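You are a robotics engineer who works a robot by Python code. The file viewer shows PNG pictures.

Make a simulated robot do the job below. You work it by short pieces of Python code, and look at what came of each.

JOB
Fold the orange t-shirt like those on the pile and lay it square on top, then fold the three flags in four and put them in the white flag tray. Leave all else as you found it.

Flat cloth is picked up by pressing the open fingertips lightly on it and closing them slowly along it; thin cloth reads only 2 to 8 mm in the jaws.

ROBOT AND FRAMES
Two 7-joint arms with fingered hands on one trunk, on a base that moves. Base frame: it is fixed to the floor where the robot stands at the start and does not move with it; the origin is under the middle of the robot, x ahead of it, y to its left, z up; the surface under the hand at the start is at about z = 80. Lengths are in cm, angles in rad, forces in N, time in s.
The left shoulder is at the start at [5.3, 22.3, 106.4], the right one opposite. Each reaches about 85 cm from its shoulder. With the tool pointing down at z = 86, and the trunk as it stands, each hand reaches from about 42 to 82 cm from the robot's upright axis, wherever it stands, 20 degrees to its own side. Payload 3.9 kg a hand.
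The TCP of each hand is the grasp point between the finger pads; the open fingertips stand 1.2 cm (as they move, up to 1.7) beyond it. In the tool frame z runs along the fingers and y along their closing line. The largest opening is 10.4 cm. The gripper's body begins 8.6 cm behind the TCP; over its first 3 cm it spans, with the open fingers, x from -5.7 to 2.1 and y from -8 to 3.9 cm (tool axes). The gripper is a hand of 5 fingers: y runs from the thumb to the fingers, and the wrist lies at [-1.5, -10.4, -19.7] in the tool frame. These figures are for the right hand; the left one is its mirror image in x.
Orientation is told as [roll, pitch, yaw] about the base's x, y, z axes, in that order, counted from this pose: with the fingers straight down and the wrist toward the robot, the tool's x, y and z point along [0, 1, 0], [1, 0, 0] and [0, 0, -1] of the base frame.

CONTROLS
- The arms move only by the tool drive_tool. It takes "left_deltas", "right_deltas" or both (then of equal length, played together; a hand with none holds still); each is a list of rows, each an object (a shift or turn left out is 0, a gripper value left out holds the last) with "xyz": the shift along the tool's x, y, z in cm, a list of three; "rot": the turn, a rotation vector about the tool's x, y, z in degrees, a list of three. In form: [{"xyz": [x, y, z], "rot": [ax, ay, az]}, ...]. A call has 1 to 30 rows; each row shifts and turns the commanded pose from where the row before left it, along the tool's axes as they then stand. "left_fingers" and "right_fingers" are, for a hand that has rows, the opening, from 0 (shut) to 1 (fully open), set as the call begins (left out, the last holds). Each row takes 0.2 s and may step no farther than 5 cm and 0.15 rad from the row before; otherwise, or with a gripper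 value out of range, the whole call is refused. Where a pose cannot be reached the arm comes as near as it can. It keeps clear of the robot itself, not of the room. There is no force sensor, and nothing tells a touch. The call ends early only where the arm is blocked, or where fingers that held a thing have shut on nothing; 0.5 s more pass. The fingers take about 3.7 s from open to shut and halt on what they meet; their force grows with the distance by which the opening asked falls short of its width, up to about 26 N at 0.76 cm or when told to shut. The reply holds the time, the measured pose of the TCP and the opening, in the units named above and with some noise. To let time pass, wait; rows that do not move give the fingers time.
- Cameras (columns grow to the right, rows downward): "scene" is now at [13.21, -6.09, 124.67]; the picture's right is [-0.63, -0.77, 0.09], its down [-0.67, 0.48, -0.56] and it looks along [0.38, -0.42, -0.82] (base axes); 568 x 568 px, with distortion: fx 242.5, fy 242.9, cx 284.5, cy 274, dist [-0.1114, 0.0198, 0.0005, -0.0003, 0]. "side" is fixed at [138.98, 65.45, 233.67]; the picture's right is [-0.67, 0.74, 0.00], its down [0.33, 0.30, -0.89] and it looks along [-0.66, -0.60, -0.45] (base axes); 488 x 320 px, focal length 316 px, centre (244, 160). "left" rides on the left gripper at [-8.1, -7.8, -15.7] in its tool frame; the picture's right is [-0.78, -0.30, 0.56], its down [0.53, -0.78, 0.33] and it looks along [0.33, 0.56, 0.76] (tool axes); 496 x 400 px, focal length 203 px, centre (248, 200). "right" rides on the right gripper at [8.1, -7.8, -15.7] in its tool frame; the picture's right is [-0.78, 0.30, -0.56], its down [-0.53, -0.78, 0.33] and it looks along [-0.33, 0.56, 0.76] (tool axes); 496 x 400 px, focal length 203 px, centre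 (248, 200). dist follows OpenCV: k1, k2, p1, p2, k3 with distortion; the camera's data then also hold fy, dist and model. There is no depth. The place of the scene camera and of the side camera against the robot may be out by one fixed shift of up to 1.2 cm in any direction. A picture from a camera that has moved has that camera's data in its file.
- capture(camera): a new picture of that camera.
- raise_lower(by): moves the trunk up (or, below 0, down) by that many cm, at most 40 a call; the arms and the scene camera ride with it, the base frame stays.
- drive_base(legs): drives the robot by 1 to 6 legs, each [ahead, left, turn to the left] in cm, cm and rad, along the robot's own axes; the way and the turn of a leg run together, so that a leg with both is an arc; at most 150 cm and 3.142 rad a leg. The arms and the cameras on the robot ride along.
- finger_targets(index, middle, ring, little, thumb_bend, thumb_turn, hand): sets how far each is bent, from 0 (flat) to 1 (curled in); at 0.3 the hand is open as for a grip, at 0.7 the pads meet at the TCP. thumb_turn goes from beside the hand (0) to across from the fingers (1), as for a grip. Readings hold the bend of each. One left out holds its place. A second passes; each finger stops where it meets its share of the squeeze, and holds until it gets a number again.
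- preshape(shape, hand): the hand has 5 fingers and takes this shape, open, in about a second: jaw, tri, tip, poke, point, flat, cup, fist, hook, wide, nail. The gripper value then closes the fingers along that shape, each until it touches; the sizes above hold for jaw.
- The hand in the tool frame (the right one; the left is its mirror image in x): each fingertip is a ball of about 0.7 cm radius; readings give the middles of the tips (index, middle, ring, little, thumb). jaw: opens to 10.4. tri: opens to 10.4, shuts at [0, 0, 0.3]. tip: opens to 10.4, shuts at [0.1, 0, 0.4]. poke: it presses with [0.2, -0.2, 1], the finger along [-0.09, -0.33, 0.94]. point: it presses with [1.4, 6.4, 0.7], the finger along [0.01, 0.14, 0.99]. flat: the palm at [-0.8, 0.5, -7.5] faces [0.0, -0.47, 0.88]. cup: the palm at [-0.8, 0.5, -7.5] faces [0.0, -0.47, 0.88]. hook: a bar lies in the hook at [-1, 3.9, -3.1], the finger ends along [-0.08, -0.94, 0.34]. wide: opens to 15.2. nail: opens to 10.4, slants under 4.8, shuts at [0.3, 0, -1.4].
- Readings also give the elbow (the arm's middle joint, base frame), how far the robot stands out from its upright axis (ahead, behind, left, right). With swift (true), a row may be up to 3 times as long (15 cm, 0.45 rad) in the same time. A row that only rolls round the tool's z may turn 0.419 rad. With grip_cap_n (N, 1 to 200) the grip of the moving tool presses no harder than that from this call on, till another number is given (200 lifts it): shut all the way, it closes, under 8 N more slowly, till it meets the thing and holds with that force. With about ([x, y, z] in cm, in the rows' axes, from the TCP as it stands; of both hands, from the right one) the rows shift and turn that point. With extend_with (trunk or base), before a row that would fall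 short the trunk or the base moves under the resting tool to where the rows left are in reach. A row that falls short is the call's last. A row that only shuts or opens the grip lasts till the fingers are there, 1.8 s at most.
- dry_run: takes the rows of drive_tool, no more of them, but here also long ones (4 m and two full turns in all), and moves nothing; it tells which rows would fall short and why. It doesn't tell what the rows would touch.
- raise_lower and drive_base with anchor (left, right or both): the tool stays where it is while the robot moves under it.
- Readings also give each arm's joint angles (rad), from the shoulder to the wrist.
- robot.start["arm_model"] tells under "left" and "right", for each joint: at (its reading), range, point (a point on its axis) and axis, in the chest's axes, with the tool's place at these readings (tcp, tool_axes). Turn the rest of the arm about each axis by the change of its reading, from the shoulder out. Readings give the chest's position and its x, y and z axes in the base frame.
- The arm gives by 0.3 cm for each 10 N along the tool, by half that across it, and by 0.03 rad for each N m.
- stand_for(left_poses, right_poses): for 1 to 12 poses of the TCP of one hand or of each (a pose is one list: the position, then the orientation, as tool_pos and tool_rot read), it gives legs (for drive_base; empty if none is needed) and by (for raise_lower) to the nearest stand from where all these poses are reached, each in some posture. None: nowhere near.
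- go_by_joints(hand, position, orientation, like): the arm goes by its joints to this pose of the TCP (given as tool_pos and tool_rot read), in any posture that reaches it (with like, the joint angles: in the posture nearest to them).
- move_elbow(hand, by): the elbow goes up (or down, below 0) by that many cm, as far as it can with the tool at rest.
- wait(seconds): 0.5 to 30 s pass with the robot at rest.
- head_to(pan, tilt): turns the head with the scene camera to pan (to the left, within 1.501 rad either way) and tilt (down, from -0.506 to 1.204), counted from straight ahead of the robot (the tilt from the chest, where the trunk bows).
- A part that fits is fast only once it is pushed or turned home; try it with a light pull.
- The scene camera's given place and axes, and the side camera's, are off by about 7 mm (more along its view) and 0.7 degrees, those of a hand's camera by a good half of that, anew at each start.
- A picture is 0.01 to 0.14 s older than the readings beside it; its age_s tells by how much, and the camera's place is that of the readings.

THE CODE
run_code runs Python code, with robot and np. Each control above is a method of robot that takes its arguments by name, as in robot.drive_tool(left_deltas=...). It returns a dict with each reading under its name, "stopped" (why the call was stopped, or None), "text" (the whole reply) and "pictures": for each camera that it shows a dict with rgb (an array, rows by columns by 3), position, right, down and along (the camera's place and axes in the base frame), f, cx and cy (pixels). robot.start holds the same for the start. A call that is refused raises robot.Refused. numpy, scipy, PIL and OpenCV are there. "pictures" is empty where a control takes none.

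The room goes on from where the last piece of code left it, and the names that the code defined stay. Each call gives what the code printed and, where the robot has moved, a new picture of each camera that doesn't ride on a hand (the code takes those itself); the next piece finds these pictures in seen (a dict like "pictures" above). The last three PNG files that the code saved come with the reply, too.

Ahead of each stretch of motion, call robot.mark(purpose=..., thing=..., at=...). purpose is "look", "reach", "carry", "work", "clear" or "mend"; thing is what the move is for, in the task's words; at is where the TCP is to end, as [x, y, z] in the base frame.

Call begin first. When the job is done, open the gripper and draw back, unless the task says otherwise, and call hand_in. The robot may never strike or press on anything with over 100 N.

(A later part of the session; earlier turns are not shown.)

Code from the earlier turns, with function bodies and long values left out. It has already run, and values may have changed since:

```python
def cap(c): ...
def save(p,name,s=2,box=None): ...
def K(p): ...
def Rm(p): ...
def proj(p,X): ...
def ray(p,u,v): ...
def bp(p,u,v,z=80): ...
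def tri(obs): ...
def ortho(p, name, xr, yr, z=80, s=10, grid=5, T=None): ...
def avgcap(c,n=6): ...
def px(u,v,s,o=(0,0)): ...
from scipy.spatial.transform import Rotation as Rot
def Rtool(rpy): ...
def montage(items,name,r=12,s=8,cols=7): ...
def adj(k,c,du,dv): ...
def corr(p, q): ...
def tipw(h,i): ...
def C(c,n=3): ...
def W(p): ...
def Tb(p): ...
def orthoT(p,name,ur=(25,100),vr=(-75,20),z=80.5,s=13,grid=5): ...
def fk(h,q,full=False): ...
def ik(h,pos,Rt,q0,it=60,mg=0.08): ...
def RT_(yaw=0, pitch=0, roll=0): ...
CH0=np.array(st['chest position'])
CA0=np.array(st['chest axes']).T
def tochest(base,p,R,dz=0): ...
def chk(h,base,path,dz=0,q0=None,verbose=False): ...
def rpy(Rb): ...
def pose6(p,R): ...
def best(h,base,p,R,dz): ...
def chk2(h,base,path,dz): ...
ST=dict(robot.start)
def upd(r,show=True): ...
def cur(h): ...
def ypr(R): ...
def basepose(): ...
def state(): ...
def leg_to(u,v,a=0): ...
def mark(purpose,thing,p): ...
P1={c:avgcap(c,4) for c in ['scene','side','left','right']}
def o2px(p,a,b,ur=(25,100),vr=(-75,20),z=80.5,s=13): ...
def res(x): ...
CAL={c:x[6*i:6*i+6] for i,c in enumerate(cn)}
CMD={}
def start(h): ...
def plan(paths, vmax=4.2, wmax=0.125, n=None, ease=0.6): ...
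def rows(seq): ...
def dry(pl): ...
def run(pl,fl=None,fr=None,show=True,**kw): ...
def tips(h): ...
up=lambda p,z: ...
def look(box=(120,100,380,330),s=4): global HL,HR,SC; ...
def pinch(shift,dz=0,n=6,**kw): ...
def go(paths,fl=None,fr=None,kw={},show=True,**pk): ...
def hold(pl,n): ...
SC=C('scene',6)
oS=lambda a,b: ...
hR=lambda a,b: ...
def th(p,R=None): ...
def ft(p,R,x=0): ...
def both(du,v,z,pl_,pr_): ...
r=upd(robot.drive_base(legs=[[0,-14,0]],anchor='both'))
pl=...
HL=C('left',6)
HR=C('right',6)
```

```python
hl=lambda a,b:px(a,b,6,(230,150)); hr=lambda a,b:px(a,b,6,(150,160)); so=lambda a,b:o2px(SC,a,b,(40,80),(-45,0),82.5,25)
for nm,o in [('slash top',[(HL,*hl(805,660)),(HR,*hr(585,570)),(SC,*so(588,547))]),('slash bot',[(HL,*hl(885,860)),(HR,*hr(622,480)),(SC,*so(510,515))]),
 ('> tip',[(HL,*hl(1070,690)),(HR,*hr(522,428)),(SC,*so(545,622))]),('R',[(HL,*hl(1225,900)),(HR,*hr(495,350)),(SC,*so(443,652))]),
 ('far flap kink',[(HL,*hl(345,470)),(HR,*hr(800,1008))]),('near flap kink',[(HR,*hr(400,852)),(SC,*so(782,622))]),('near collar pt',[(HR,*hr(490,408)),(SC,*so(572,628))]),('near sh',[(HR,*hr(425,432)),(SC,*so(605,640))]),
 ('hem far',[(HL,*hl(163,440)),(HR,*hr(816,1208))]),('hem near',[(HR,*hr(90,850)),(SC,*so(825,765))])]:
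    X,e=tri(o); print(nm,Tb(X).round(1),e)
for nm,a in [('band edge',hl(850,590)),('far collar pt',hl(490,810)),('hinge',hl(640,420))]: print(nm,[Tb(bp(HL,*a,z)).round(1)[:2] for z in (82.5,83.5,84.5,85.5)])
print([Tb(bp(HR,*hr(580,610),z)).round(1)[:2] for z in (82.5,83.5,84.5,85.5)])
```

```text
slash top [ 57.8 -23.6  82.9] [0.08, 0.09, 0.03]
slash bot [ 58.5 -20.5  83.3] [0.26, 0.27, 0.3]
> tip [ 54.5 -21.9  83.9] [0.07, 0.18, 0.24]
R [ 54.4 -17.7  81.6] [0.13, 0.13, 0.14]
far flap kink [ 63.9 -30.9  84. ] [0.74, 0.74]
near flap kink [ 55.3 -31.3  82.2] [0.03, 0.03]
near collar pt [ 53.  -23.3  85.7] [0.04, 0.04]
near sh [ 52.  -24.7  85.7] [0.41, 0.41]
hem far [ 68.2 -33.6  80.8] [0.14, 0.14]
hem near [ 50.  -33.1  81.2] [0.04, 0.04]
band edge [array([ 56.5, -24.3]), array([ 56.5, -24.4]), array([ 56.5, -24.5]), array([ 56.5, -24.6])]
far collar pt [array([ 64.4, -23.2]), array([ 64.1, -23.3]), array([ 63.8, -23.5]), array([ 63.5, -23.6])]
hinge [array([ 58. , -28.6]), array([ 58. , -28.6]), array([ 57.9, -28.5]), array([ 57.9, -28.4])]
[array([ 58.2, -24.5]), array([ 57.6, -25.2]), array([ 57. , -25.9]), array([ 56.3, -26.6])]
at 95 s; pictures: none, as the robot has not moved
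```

```python
def dig(p,R,off): return (np.array(p,float)-R@np.array(off),R)
TL=[0,-3.85,0.3]; FR=[0,3.85,0.4]
RL=RT_(-88,-35); RR=RT_(92,35)
path=[(-20.5,87.5),(-21.3,84.7),(-24.7,84.4),(-27.7,85.3),(-30.7,85.2),(-33.6,83.9)]
Lw=[dig([63,v,z],RL,TL) for v,z in path]; Rw=[dig([53.3,v,z+0.15],RR,FR) for v,z in path]
Lw+= [dig([63.3,-34.5,87.5],RT_(-88,-25),TL)]; Rw+=[dig([53,-34.5,87.5],RT_(92,25),FR)]
mark('work','orange t-shirt',Lw[-2][0])
go({'left':Lw,'right':Rw},0.6,0.6,vmax=1.6,wmax=0.13)
look((60,40,440,400),2.7)
orthoT(SC,'a.png',(40,80),(-45,0),z=82.5,s=25);orthoT(C('side',4),'b.png',(40,80),(-45,0),z=82.5,s=25)
```

```text
left err [ 0.    0.25 -0.01] rot err [ 0.1  0.  -0. ]
right err [ 0.01 -0.03  0.02] rot err [ 0.2  0.  -0. ]
left [ 63.42 -37.61  89.39] ypr [-88.  -24.9   0. ] open 6.37 q [ 1.01  0.28 -1.17  1.1   1.96 -0.87 -1.21] elbow [ 41.  -1. 106.]
right [ 53.13 -37.85  89.51] ypr [92.  24.8  0. ] open 6.24 q [ 1.3   0.5  -1.53  1.7   1.4  -1.31 -0.42] elbow [ 42. -66. 114.]
base [ 1.1885e+01 -3.0242e+01 -7.0000e-03] chest [  9.4 -30.1 122.5] bow -0.0129 travel [-33.9, 5.3] t 99.9
at 100 s; pictures: scene, side, hands.png, a.png, b.png
```

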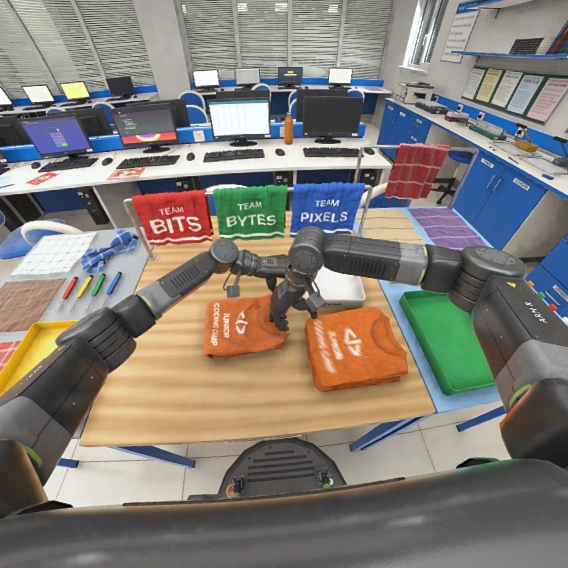

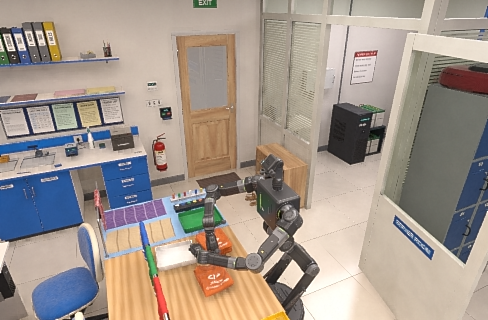

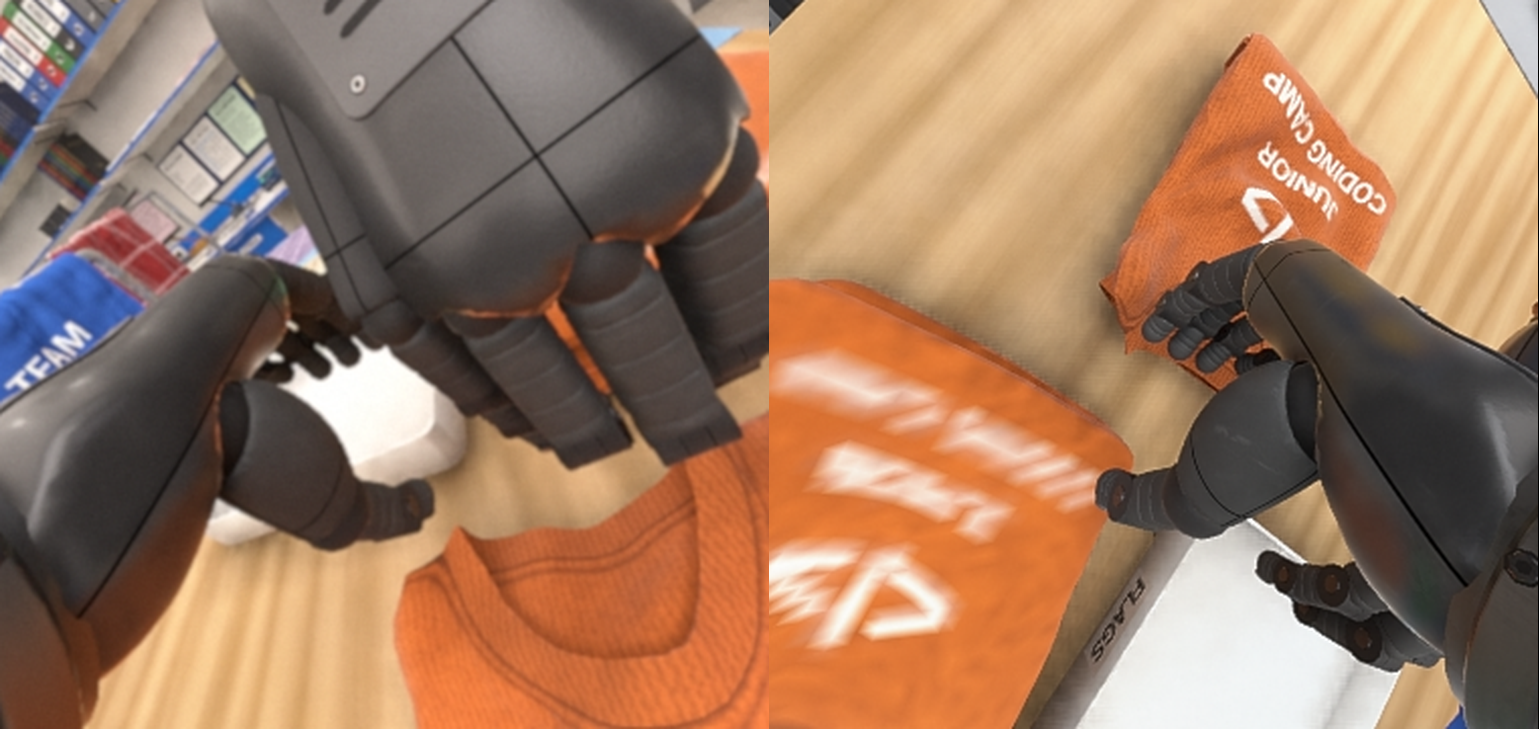

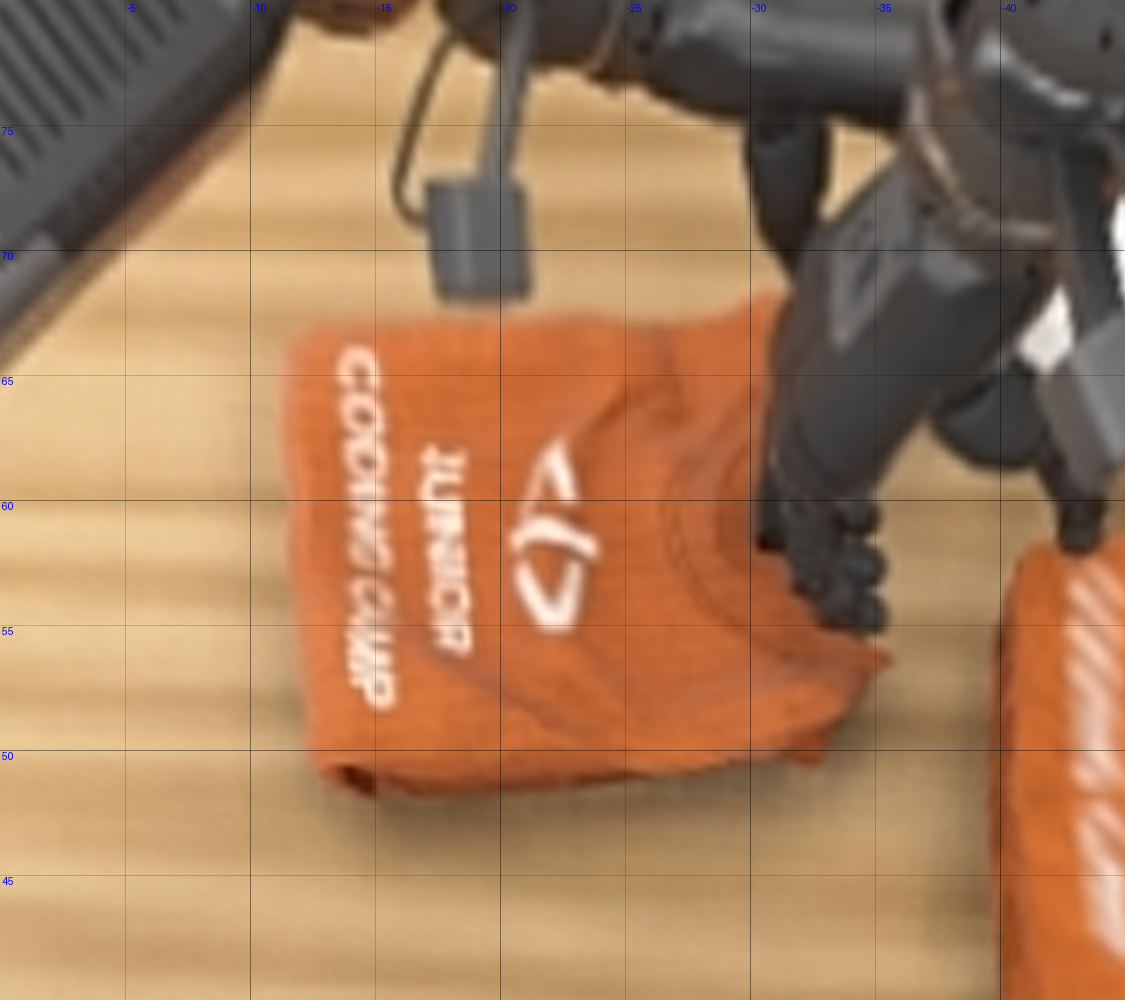

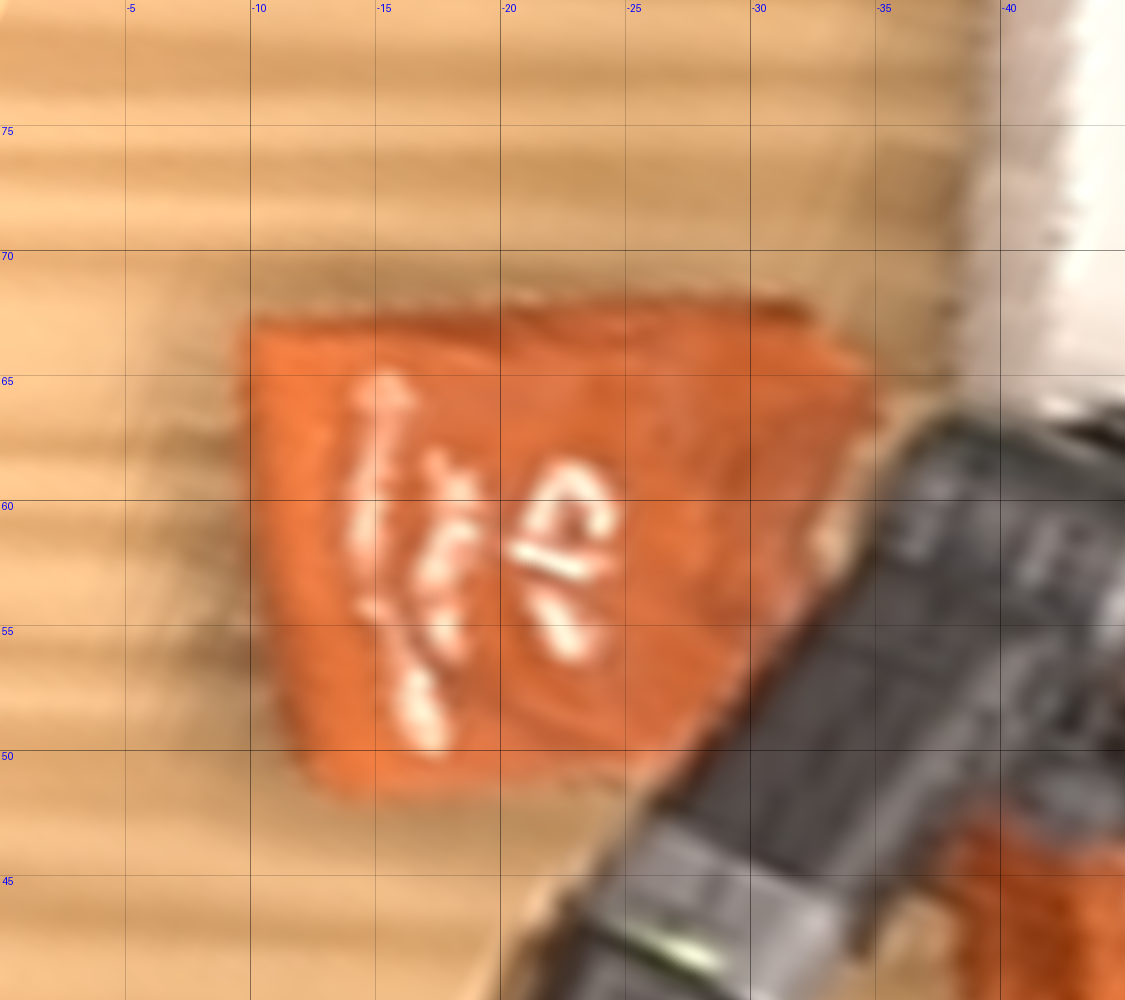

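```python
def setchest():
    global CH0,CA0
    x_,y_,a=ST['robot x, y, heading']; Rb=Rot.from_euler('z',a).as_matrix()
    CH0=Rb.T@(np.array(ST['chest position'])-[x_,y_,0]); CA0=Rb.T@np.array(ST['chest axes']).T
setchest(); print(CH0)
S1=corr(P1['scene'],CAL['S'])
print('right leg foot',Tb(bp(S1,371,423,0)).round(1),'left leg foot',Tb(bp(S1,222,441,0)).round(1))
for z in (12,20,28): print(z,[(Tb(bp(S1,u,v,z))[:2]-[1,-16.25]).round(0) for u,v in [(283,437),(262,440),(305,441),(235,462),(330,460),(219,490),(345,485)]])
save(S1,'a.png',4,(130,370,480,520))
def chkq(h,base,path):
    q=np.array(ST[h+'_joint angles']); out=[]
    for p,R in path:
        q,e,er=ik(h,*tochest(base,p,R),q,mg=0.06); out.append(round(float(e+30*er),1))
    return out
Lp=[([64.5,-13,82],RT_(-87)),([60,-38,106],RT_(-87,5)),([55,-66,107],RT_(-87,0)),([54,-43,87],RT_(-87))]
Rp=[([51.5,-14,82],RT_(93)),([47,-39,106],RT_(93,-5)),([42,-67,107],RT_(93,-10)),([41,-44,87],RT_(93))]
for base in [(12,-30,0),(12,-35,0),(12,-38,0),(10,-40,0),(12,-35,-0.12),(12,-33,-0.2),(12,-30,-0.3)]:
    print(base,chkq('left',base,Lp),chkq('right',base,Rp))
```

```text
[-2.44892111e+00  9.42624438e-02  1.22540000e+02]
right leg foot [ 31.2 -64.9  -0. ] left leg foot [30.2 12.8  0. ]
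12 [array([27., -2.]), array([27.,  8.]), array([ 24., -12.]), array([19., 20.]), array([ 16., -22.]), array([ 8., 27.]), array([  6., -26.])]
20 [array([26., -2.]), array([25.,  7.]), array([ 23., -11.]), array([18., 19.]), array([ 15., -21.]), array([ 8., 25.]), array([  6., -25.])]
28 [array([25., -2.]), array([24.,  7.]), array([ 22., -11.]), array([17., 17.]), array([ 15., -19.]), array([ 8., 23.]), array([  6., -23.])]
(12, -30, 0) [0.0, 0.0, 12.2, 0.0] [0.0, 0.0, 0.0, 0.0]
(12, -35, 0) [0.0, 0.0, 4.3, 0.0] [0.0, 0.0, 0.0, 0.0]
(12, -38, 0) [0.0, 0.0, 0.0, 0.0] [0.0, 0.0, 0.0, 0.0]
(10, -40, 0) [0.0, 0.0, 0.0, 0.0] [0.0, 0.0, 0.0, 0.0]
(12, -35, -0.12) [0.0, 0.0, 0.0, 0.0] [0.0, 0.0, 0.0, 0.0]
(12, -33, -0.2) [0.0, 0.0, 0.0, 0.0] [0.0, 0.0, 0.0, 0.0]
(12, -30, -0.3) [0.0, 0.0, 0.0, 0.0] [0.0, 0.0, 0.0, 0.0]
at 100 s; pictures: a.png
```

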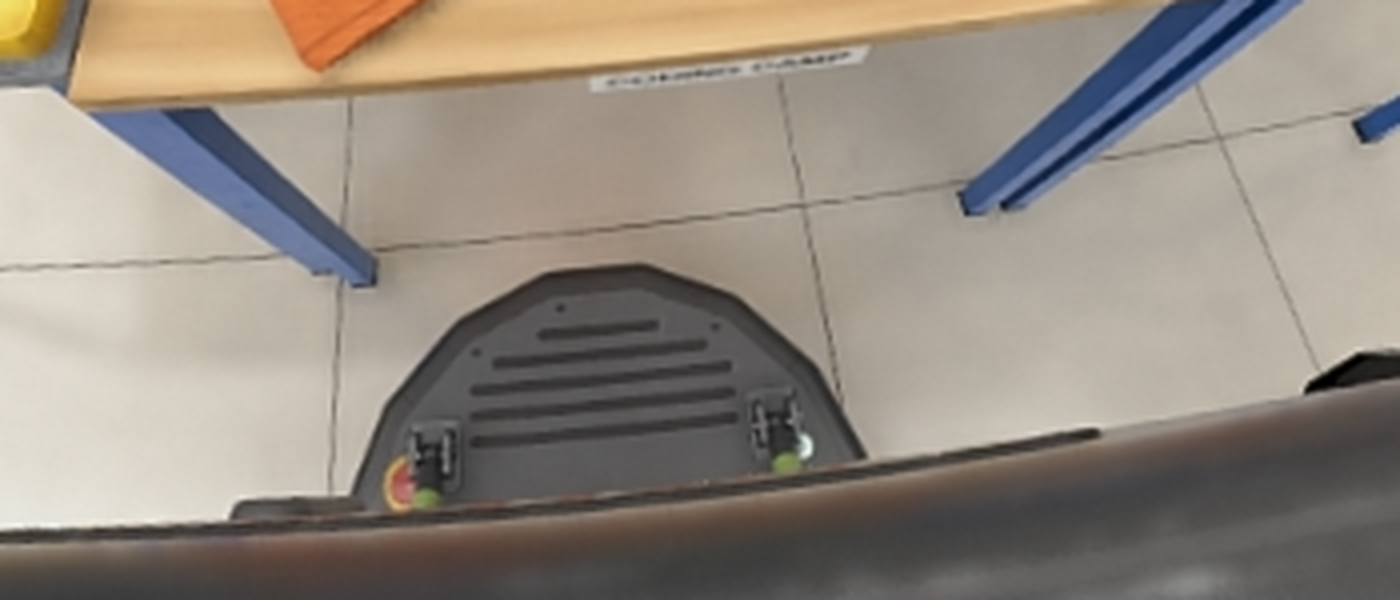

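```python
GL=np.array([63.3,-13.1,0]); GR=np.array([51.0,-14.3,0])
mark('reach','orange t-shirt',up(GL,82))
r=upd(robot.drive_base(legs=[leg_to(12,-34,-0.2)],anchor='both')); print(r['text'].split('clock')[0]); CMD.clear()
dry(plan({'left':[(up(GL,87),RT_(-85))]+Lp,'right':[(up(GR,87),RT_(95))]+Rp}))
go({'left':[([63.3,-20,89.5],RT_(-85,-5)),(up(GL,86.5),RT_(-85))],'right':[([51.3,-21,89.5],RT_(95,5)),(up(GR,86.5),RT_(95))]},0.54,0.54,vmax=3.5)
look((60,40,440,400),2.7)
orthoT(HL,'a.png',(44,72),(-38,-4),z=82.5,s=28,grid=2); orthoT(HR,'b.png',(44,72),(-38,-4),z=82.5,s=28,grid=2)
```

```text
left [ 63.42 -37.25  89.36] ypr [-87.8 -25.1  -0.1] open 6.37 q [ 0.91  0.64 -1.1   1.39  1.99 -0.79 -1.14] elbow [ 43.   2. 106.]
right [ 53.14 -37.48  89.45] ypr [92.2 25.2  0.3] open 6.24 q [ 1.31  0.15 -1.54  1.45  1.41 -1.35 -0.51] elbow [ 39. -65. 114.]
base [ 12.047 -33.598  -0.192] chest [  9.6 -33.1 122.4] bow -0.0133 travel [-33.8, 5.3] t 102.2

46 rows: every row is in reach
left fingertips at the last pose, as now bent (base frame): [[29.8, -64.8, 86.6], [31.4, -65.4, 86.6], [32.9, -66.1, 87.0], [34.2, -66.8, 88.2], [33.1, -57.8, 86.7]]
right fingertips at the last pose, as now bent (base frame): [[20.2, -53.3, 86.6], [21.8, -53.9, 86.6], [23.3, -54.5, 87.0], [24.7, -54.8, 88.2], [18.0, -60.7, 86.7]]
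left err [ 0.01 -0.22  0.03] rot err [-0.1 -0.1 -0.1]
right err [-0.06 -0.22  0.06] rot err [ 0.  -0.2  0.1]
left [ 63.31 -13.32  86.53] ypr [-85.1  -0.1   0.1] open 5.72 q [ 0.96  1.04 -1.18  1.46  1.87 -1.03 -1.12] elbow [ 38.  12. 112.]
right [ 50.94 -14.52  86.56] ypr [95.1  0.  -0.2] open 5.59 q [ 1.13 -0.25 -1.5   1.08  1.47 -0.98 -0.66] elbow [ 39. -51. 109.]
base [ 12.056 -33.594  -0.192] chest [  9.6 -33.  122.4] bow -0.0129 travel [-33.8, 5.3] t 105.2
at 105 s; pictures: scene, side, hands.png, a.png, b.png
```

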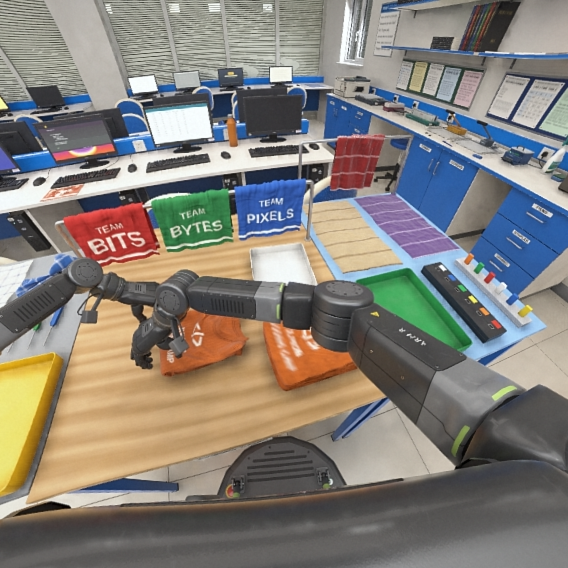

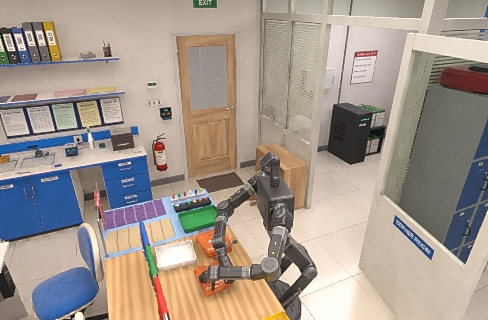

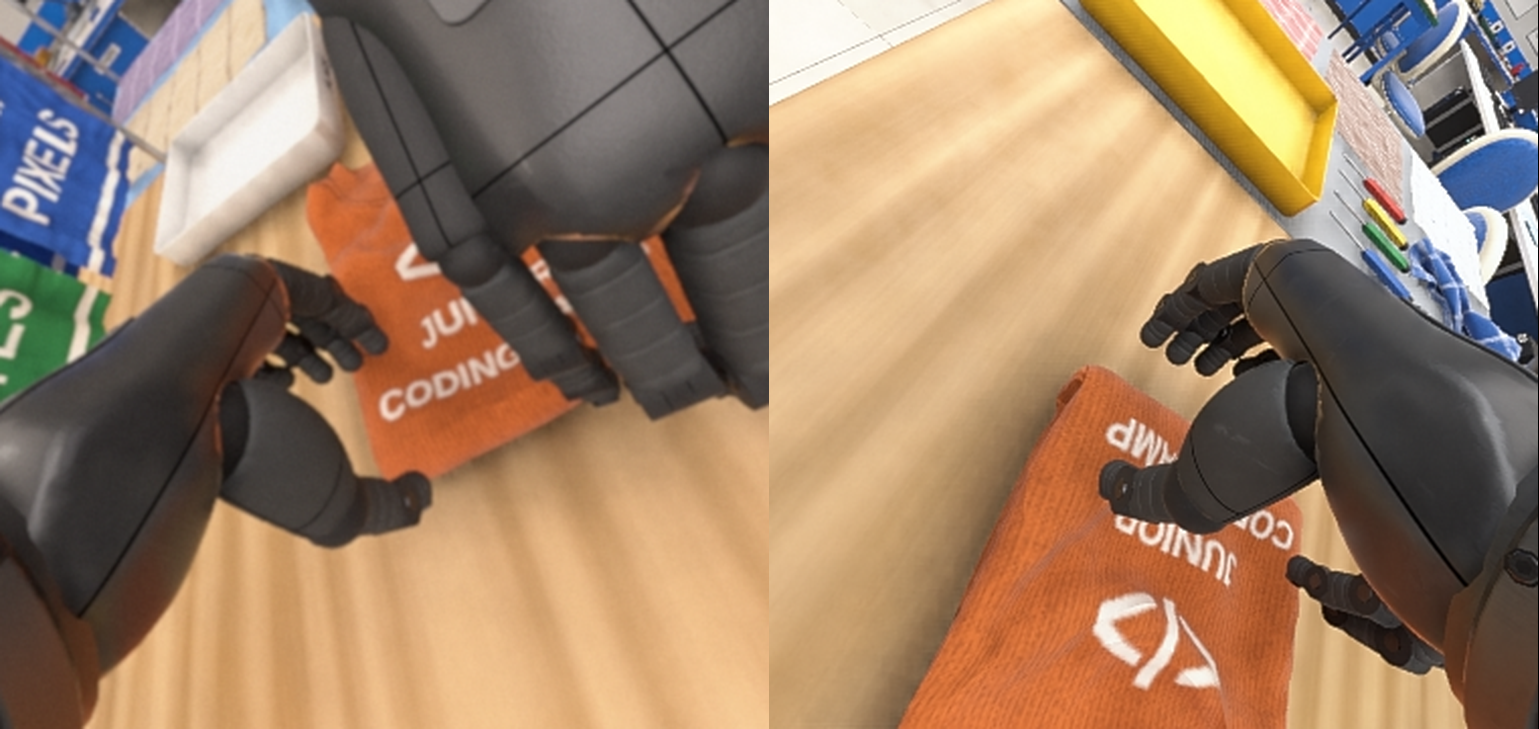

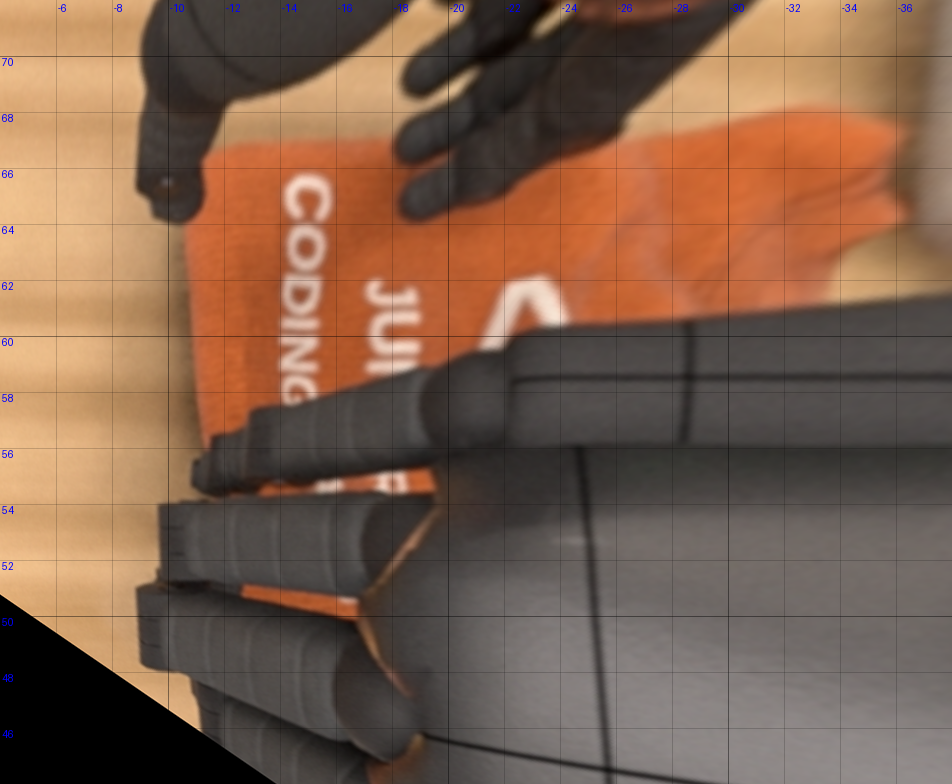

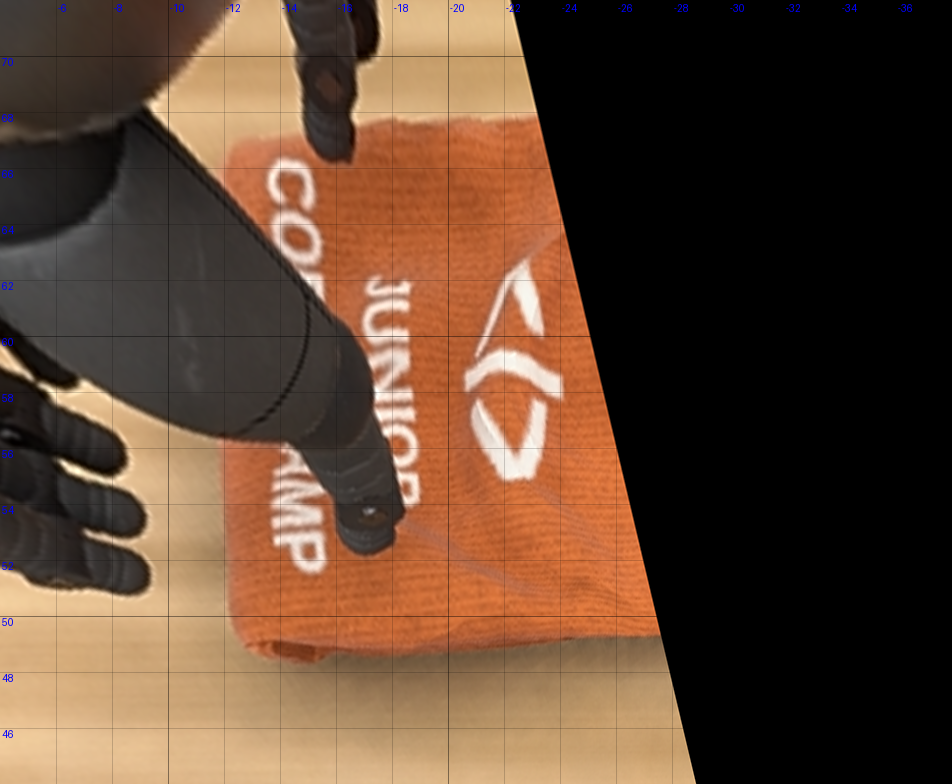

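```python
GL=np.array([63.3,-12.8,0]); GR=np.array([51.0,-14.0,0])
go({'left':[(up(GL,81.6),RT_(-85))],'right':[(up(GR,81.6),RT_(95))]},vmax=1.3,ease=0.9)
mark('carry','orange t-shirt',up(GL,82))
pinch({'left':1.7,'right':-1.7},dz=0.0,n=10,grip_cap_n=10)
for h in['left','right']: print(ST[h+'_fingertips'])
look()
```

```text
left err [-0.   -0.24  0.32] rot err [-0.5 -0.3 -0. ]
right err [-0.1  -0.2   0.24] rot err [-0.2 -0.2  0.1]
left [ 63.3  -13.04  81.92] ypr [-85.   -0.5   0.3] open 5.7 q [ 0.88  0.98 -1.17  1.36  1.88 -0.98 -1.22] elbow [ 38.  11. 110.]
right [ 50.9  -14.2   81.84] ypr [95.1  0.2 -0.2] open 5.64 q [ 1.04 -0.29 -1.51  0.94  1.46 -0.93 -0.77] elbow [ 37. -50. 107.]
base [ 12.056 -33.594  -0.192] chest [  9.4 -33.  122.4] bow -0.0117 travel [-33.8, 5.3] t 106.6
left err [ 0.02 -0.39  0.4 ] rot err [-0.4 -0.3 -0.1]
right err [-0.1  -0.09  0.27] rot err [-0.1 -0.4  0.3]
left [ 63.47 -14.89  82.  ] ypr [-85.1  -0.4   0.3] open 0.46 q [ 0.92  0.96 -1.21  1.37  1.86 -0.96 -1.18] elbow [ 39.  10. 110.]
right [ 51.04 -15.79  81.87] ypr [95.3  0.1 -0.4] open 0.38 q [ 1.06 -0.24 -1.53  1.    1.48 -0.92 -0.76] elbow [ 37. -52. 107.]
base [ 12.056 -33.594  -0.192] chest [  9.4 -33.1 122.4] bow -0.0116 travel [-33.8, 5.3] t 109.1
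[[-0.61, 1.02, 0.54], [1.11, 0.48, 0.48], [2.82, 0.07, 0.07], [4.33, 0.16, -1.22], [0.0, -1.77, 0.42]]
[[0.59, 0.34, 0.33], [-1.02, 0.28, 0.42], [-2.78, 0.06, 0.1], [-4.24, 0.22, -1.21], [-0.05, -1.9, 0.25]]
at 109 s; pictures: scene, side, hands.png
```

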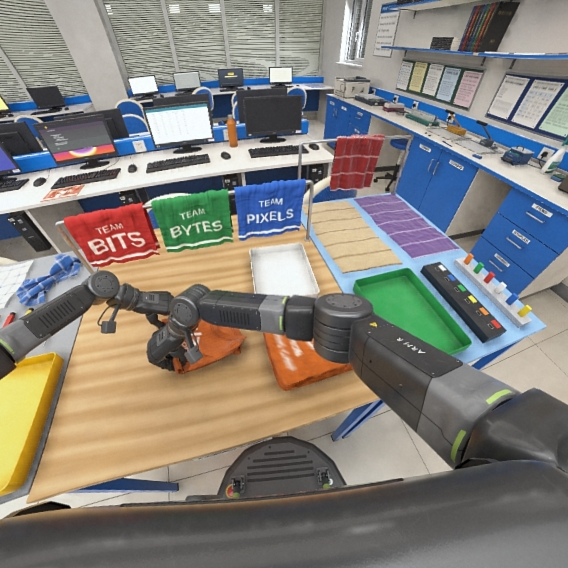

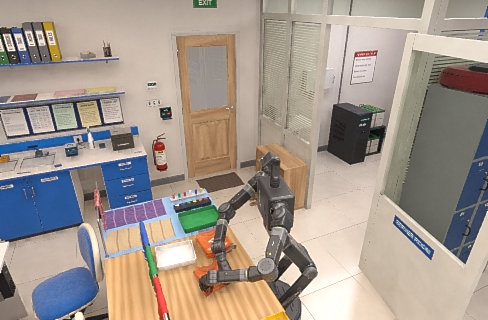

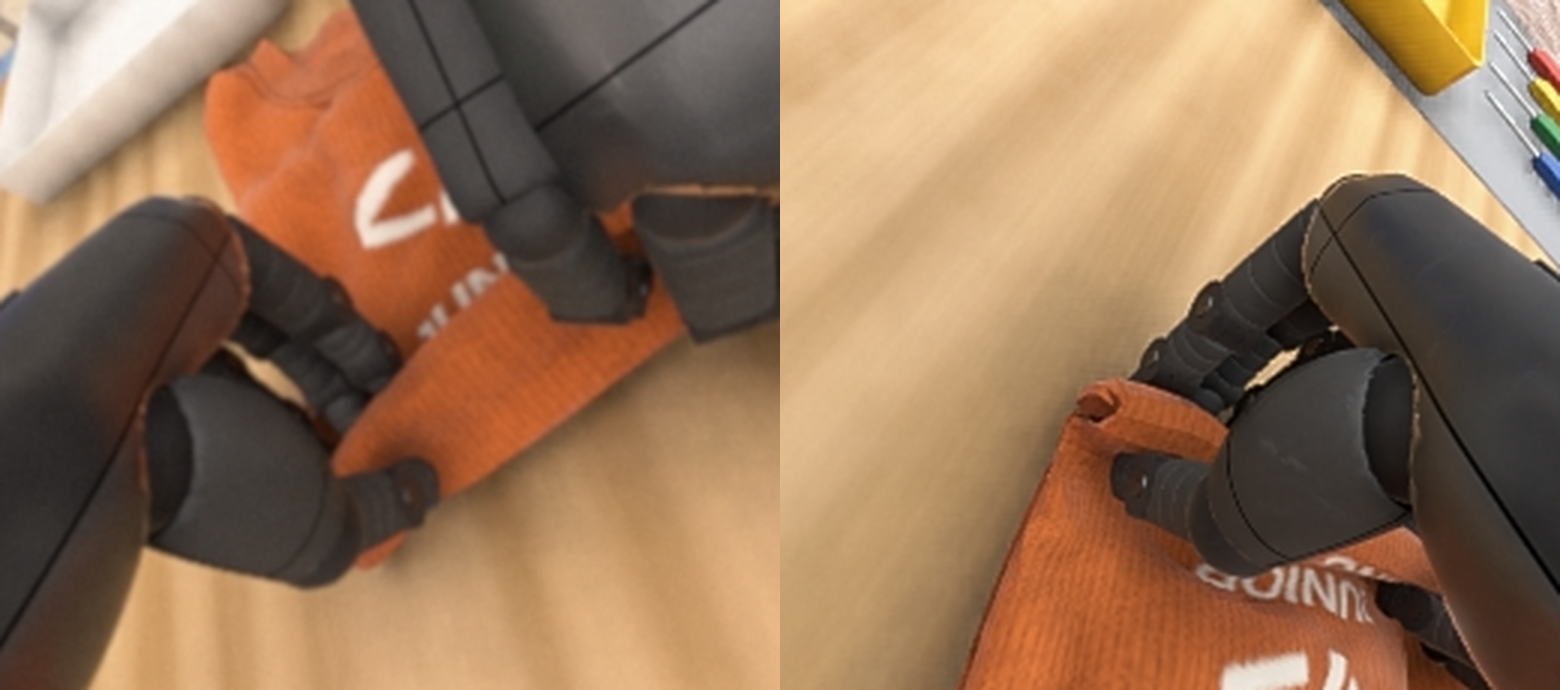

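```python
mark('carry','orange t-shirt',[53.5,-44,87.5])
pL,pR=start('left')[0].copy(),start('right')[0].copy(); print(pL,pR)
def car(du,dv,dz,pl_=0,pr_=0): return (pL+[du,dv,dz],RT_(-85,pl_)),(pR+[du,dv,dz],RT_(95,pr_))
def gocar(ws,**k): return go({'left':[a for a,b in ws],'right':[b for a,b in ws]},**k)
gocar([car(0,-1,4.5,2,-3),car(0,-6,12,7,-9)],vmax=2.2)
look((60,40,440,400),2.7)
save(SC,'a.png',5,(100,240,340,420))
```

```text
[ 63.44816476 -14.49353099  81.6       ] [ 51.14816476 -15.69353099  81.6       ]
left err [-0.11 -0.22  0.04] rot err [ 0.1 -0.1 -0. ]
right err [-0.05 -0.24  0.06] rot err [-0.1 -0.2 -0. ]
left [ 63.34 -20.71  93.64] ypr [-85.    7.1   0.1] open 0.0 q [ 1.18  0.91 -1.24  1.59  1.66 -1.18 -0.72] elbow [ 42.   8. 115.]
right [ 51.09 -21.93  93.66] ypr [95.  -8.9 -0.2] open 0.0 q [ 1.21  0.06 -1.43  1.43  1.64 -0.94 -0.66] elbow [ 39. -62. 111.]
base [ 12.056 -33.594  -0.192] chest [  9.6 -33.1 122.4] bow -0.0132 travel [-33.8, 5.3] t 111.3
at 111 s; pictures: scene, side, hands.png, a.png
```

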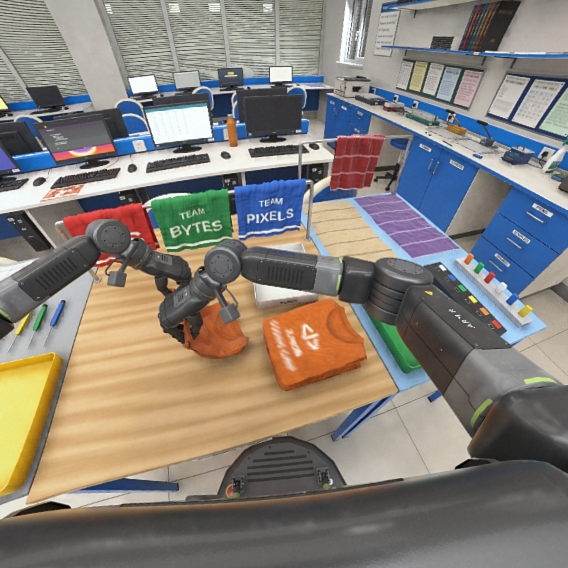

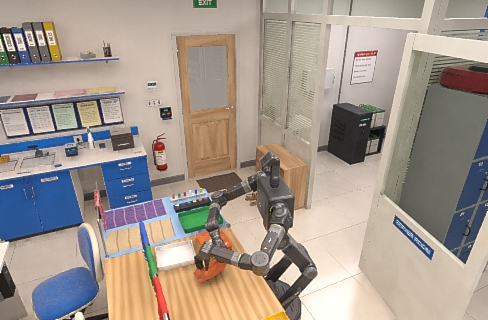

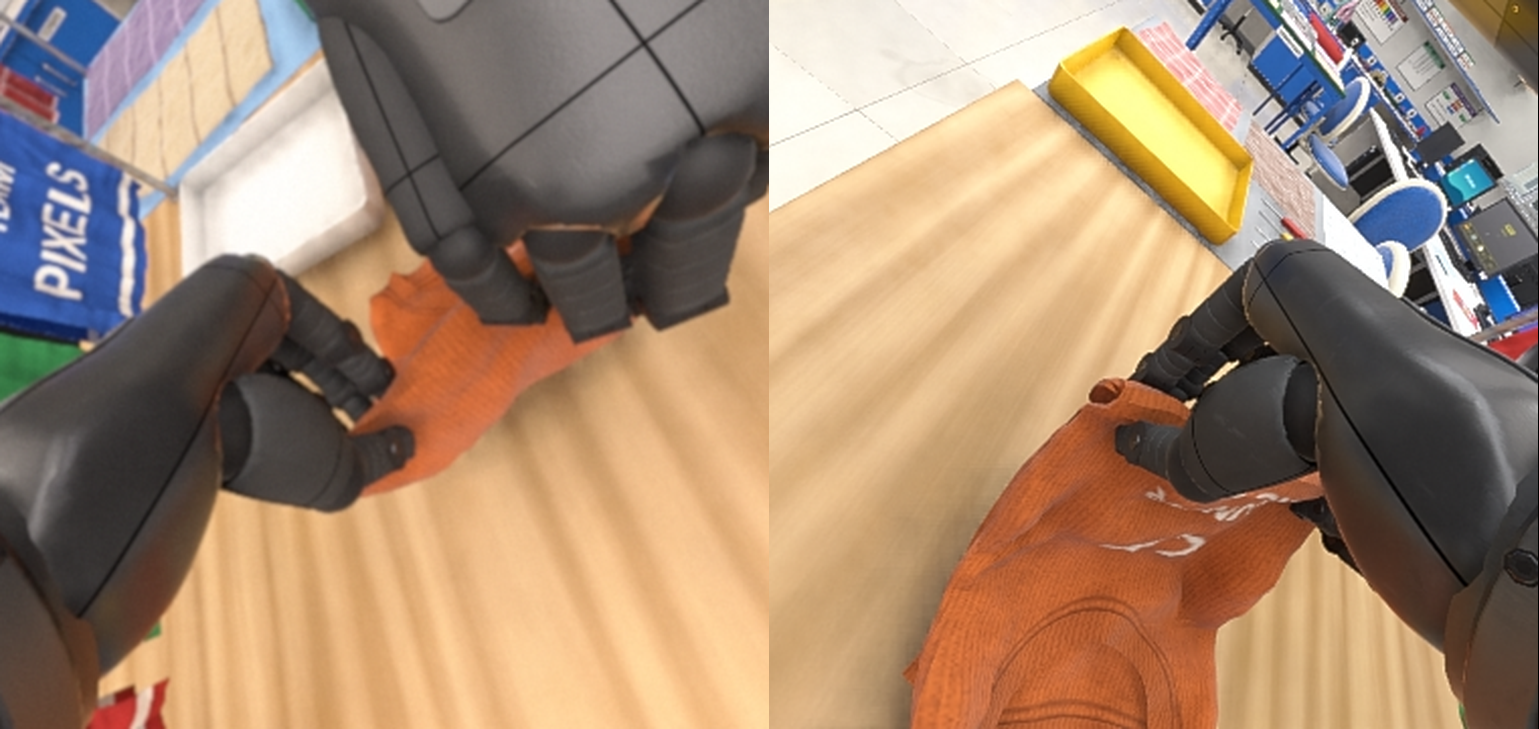

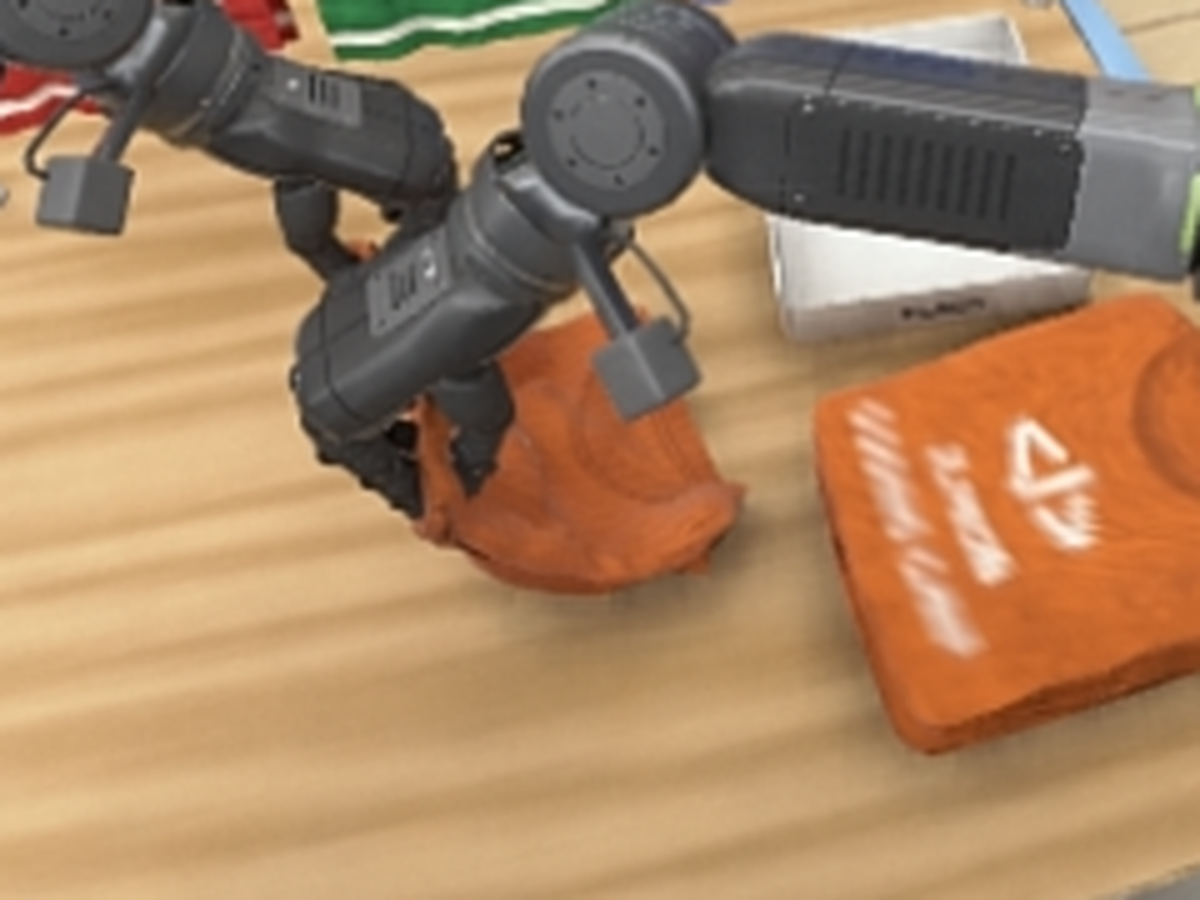

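```python
gocar([car(-0.3,-12,21,8,-12),car(-2.5,-21,28,8,-14),car(-8,-40,29,5,-14),car(-9.2,-50,28.5,3,-14)],vmax=2.8,ease=0.8)
look((60,40,440,400),2.7)
save(SC,'a.png',5,(230,200,470,420)); save(C('side',4),'b.png',9,(160,190,290,300))
```

```text
left err [-0.08 -0.22 -0.08] rot err [ 0.3 -0.2 -0.2]
right err [-0.11 -0.25 -0.1 ] rot err [-0.1 -0.  -0.1]
left [ 54.17 -64.72 110.02] ypr [-85.1   3.3   0.2] open 0.0 q [ 1.71 -0.18 -1.48  1.    1.7  -1.1  -0.12] elbow [ 47. -26. 127.]
right [ 41.83 -65.94 110.  ] ypr [ 94.9 -13.9  -0. ] open 0.0 q [ 1.17  1.18 -0.9   1.76  2.32 -1.59 -1.19] elbow [ 16. -88. 118.]
base [ 12.056 -33.594  -0.192] chest [  9.5 -33.6 122.4] bow -0.013 travel [-33.8, 5.3] t 117.7
at 119 s; pictures: scene, side, hands.png, a.png, b.png
```

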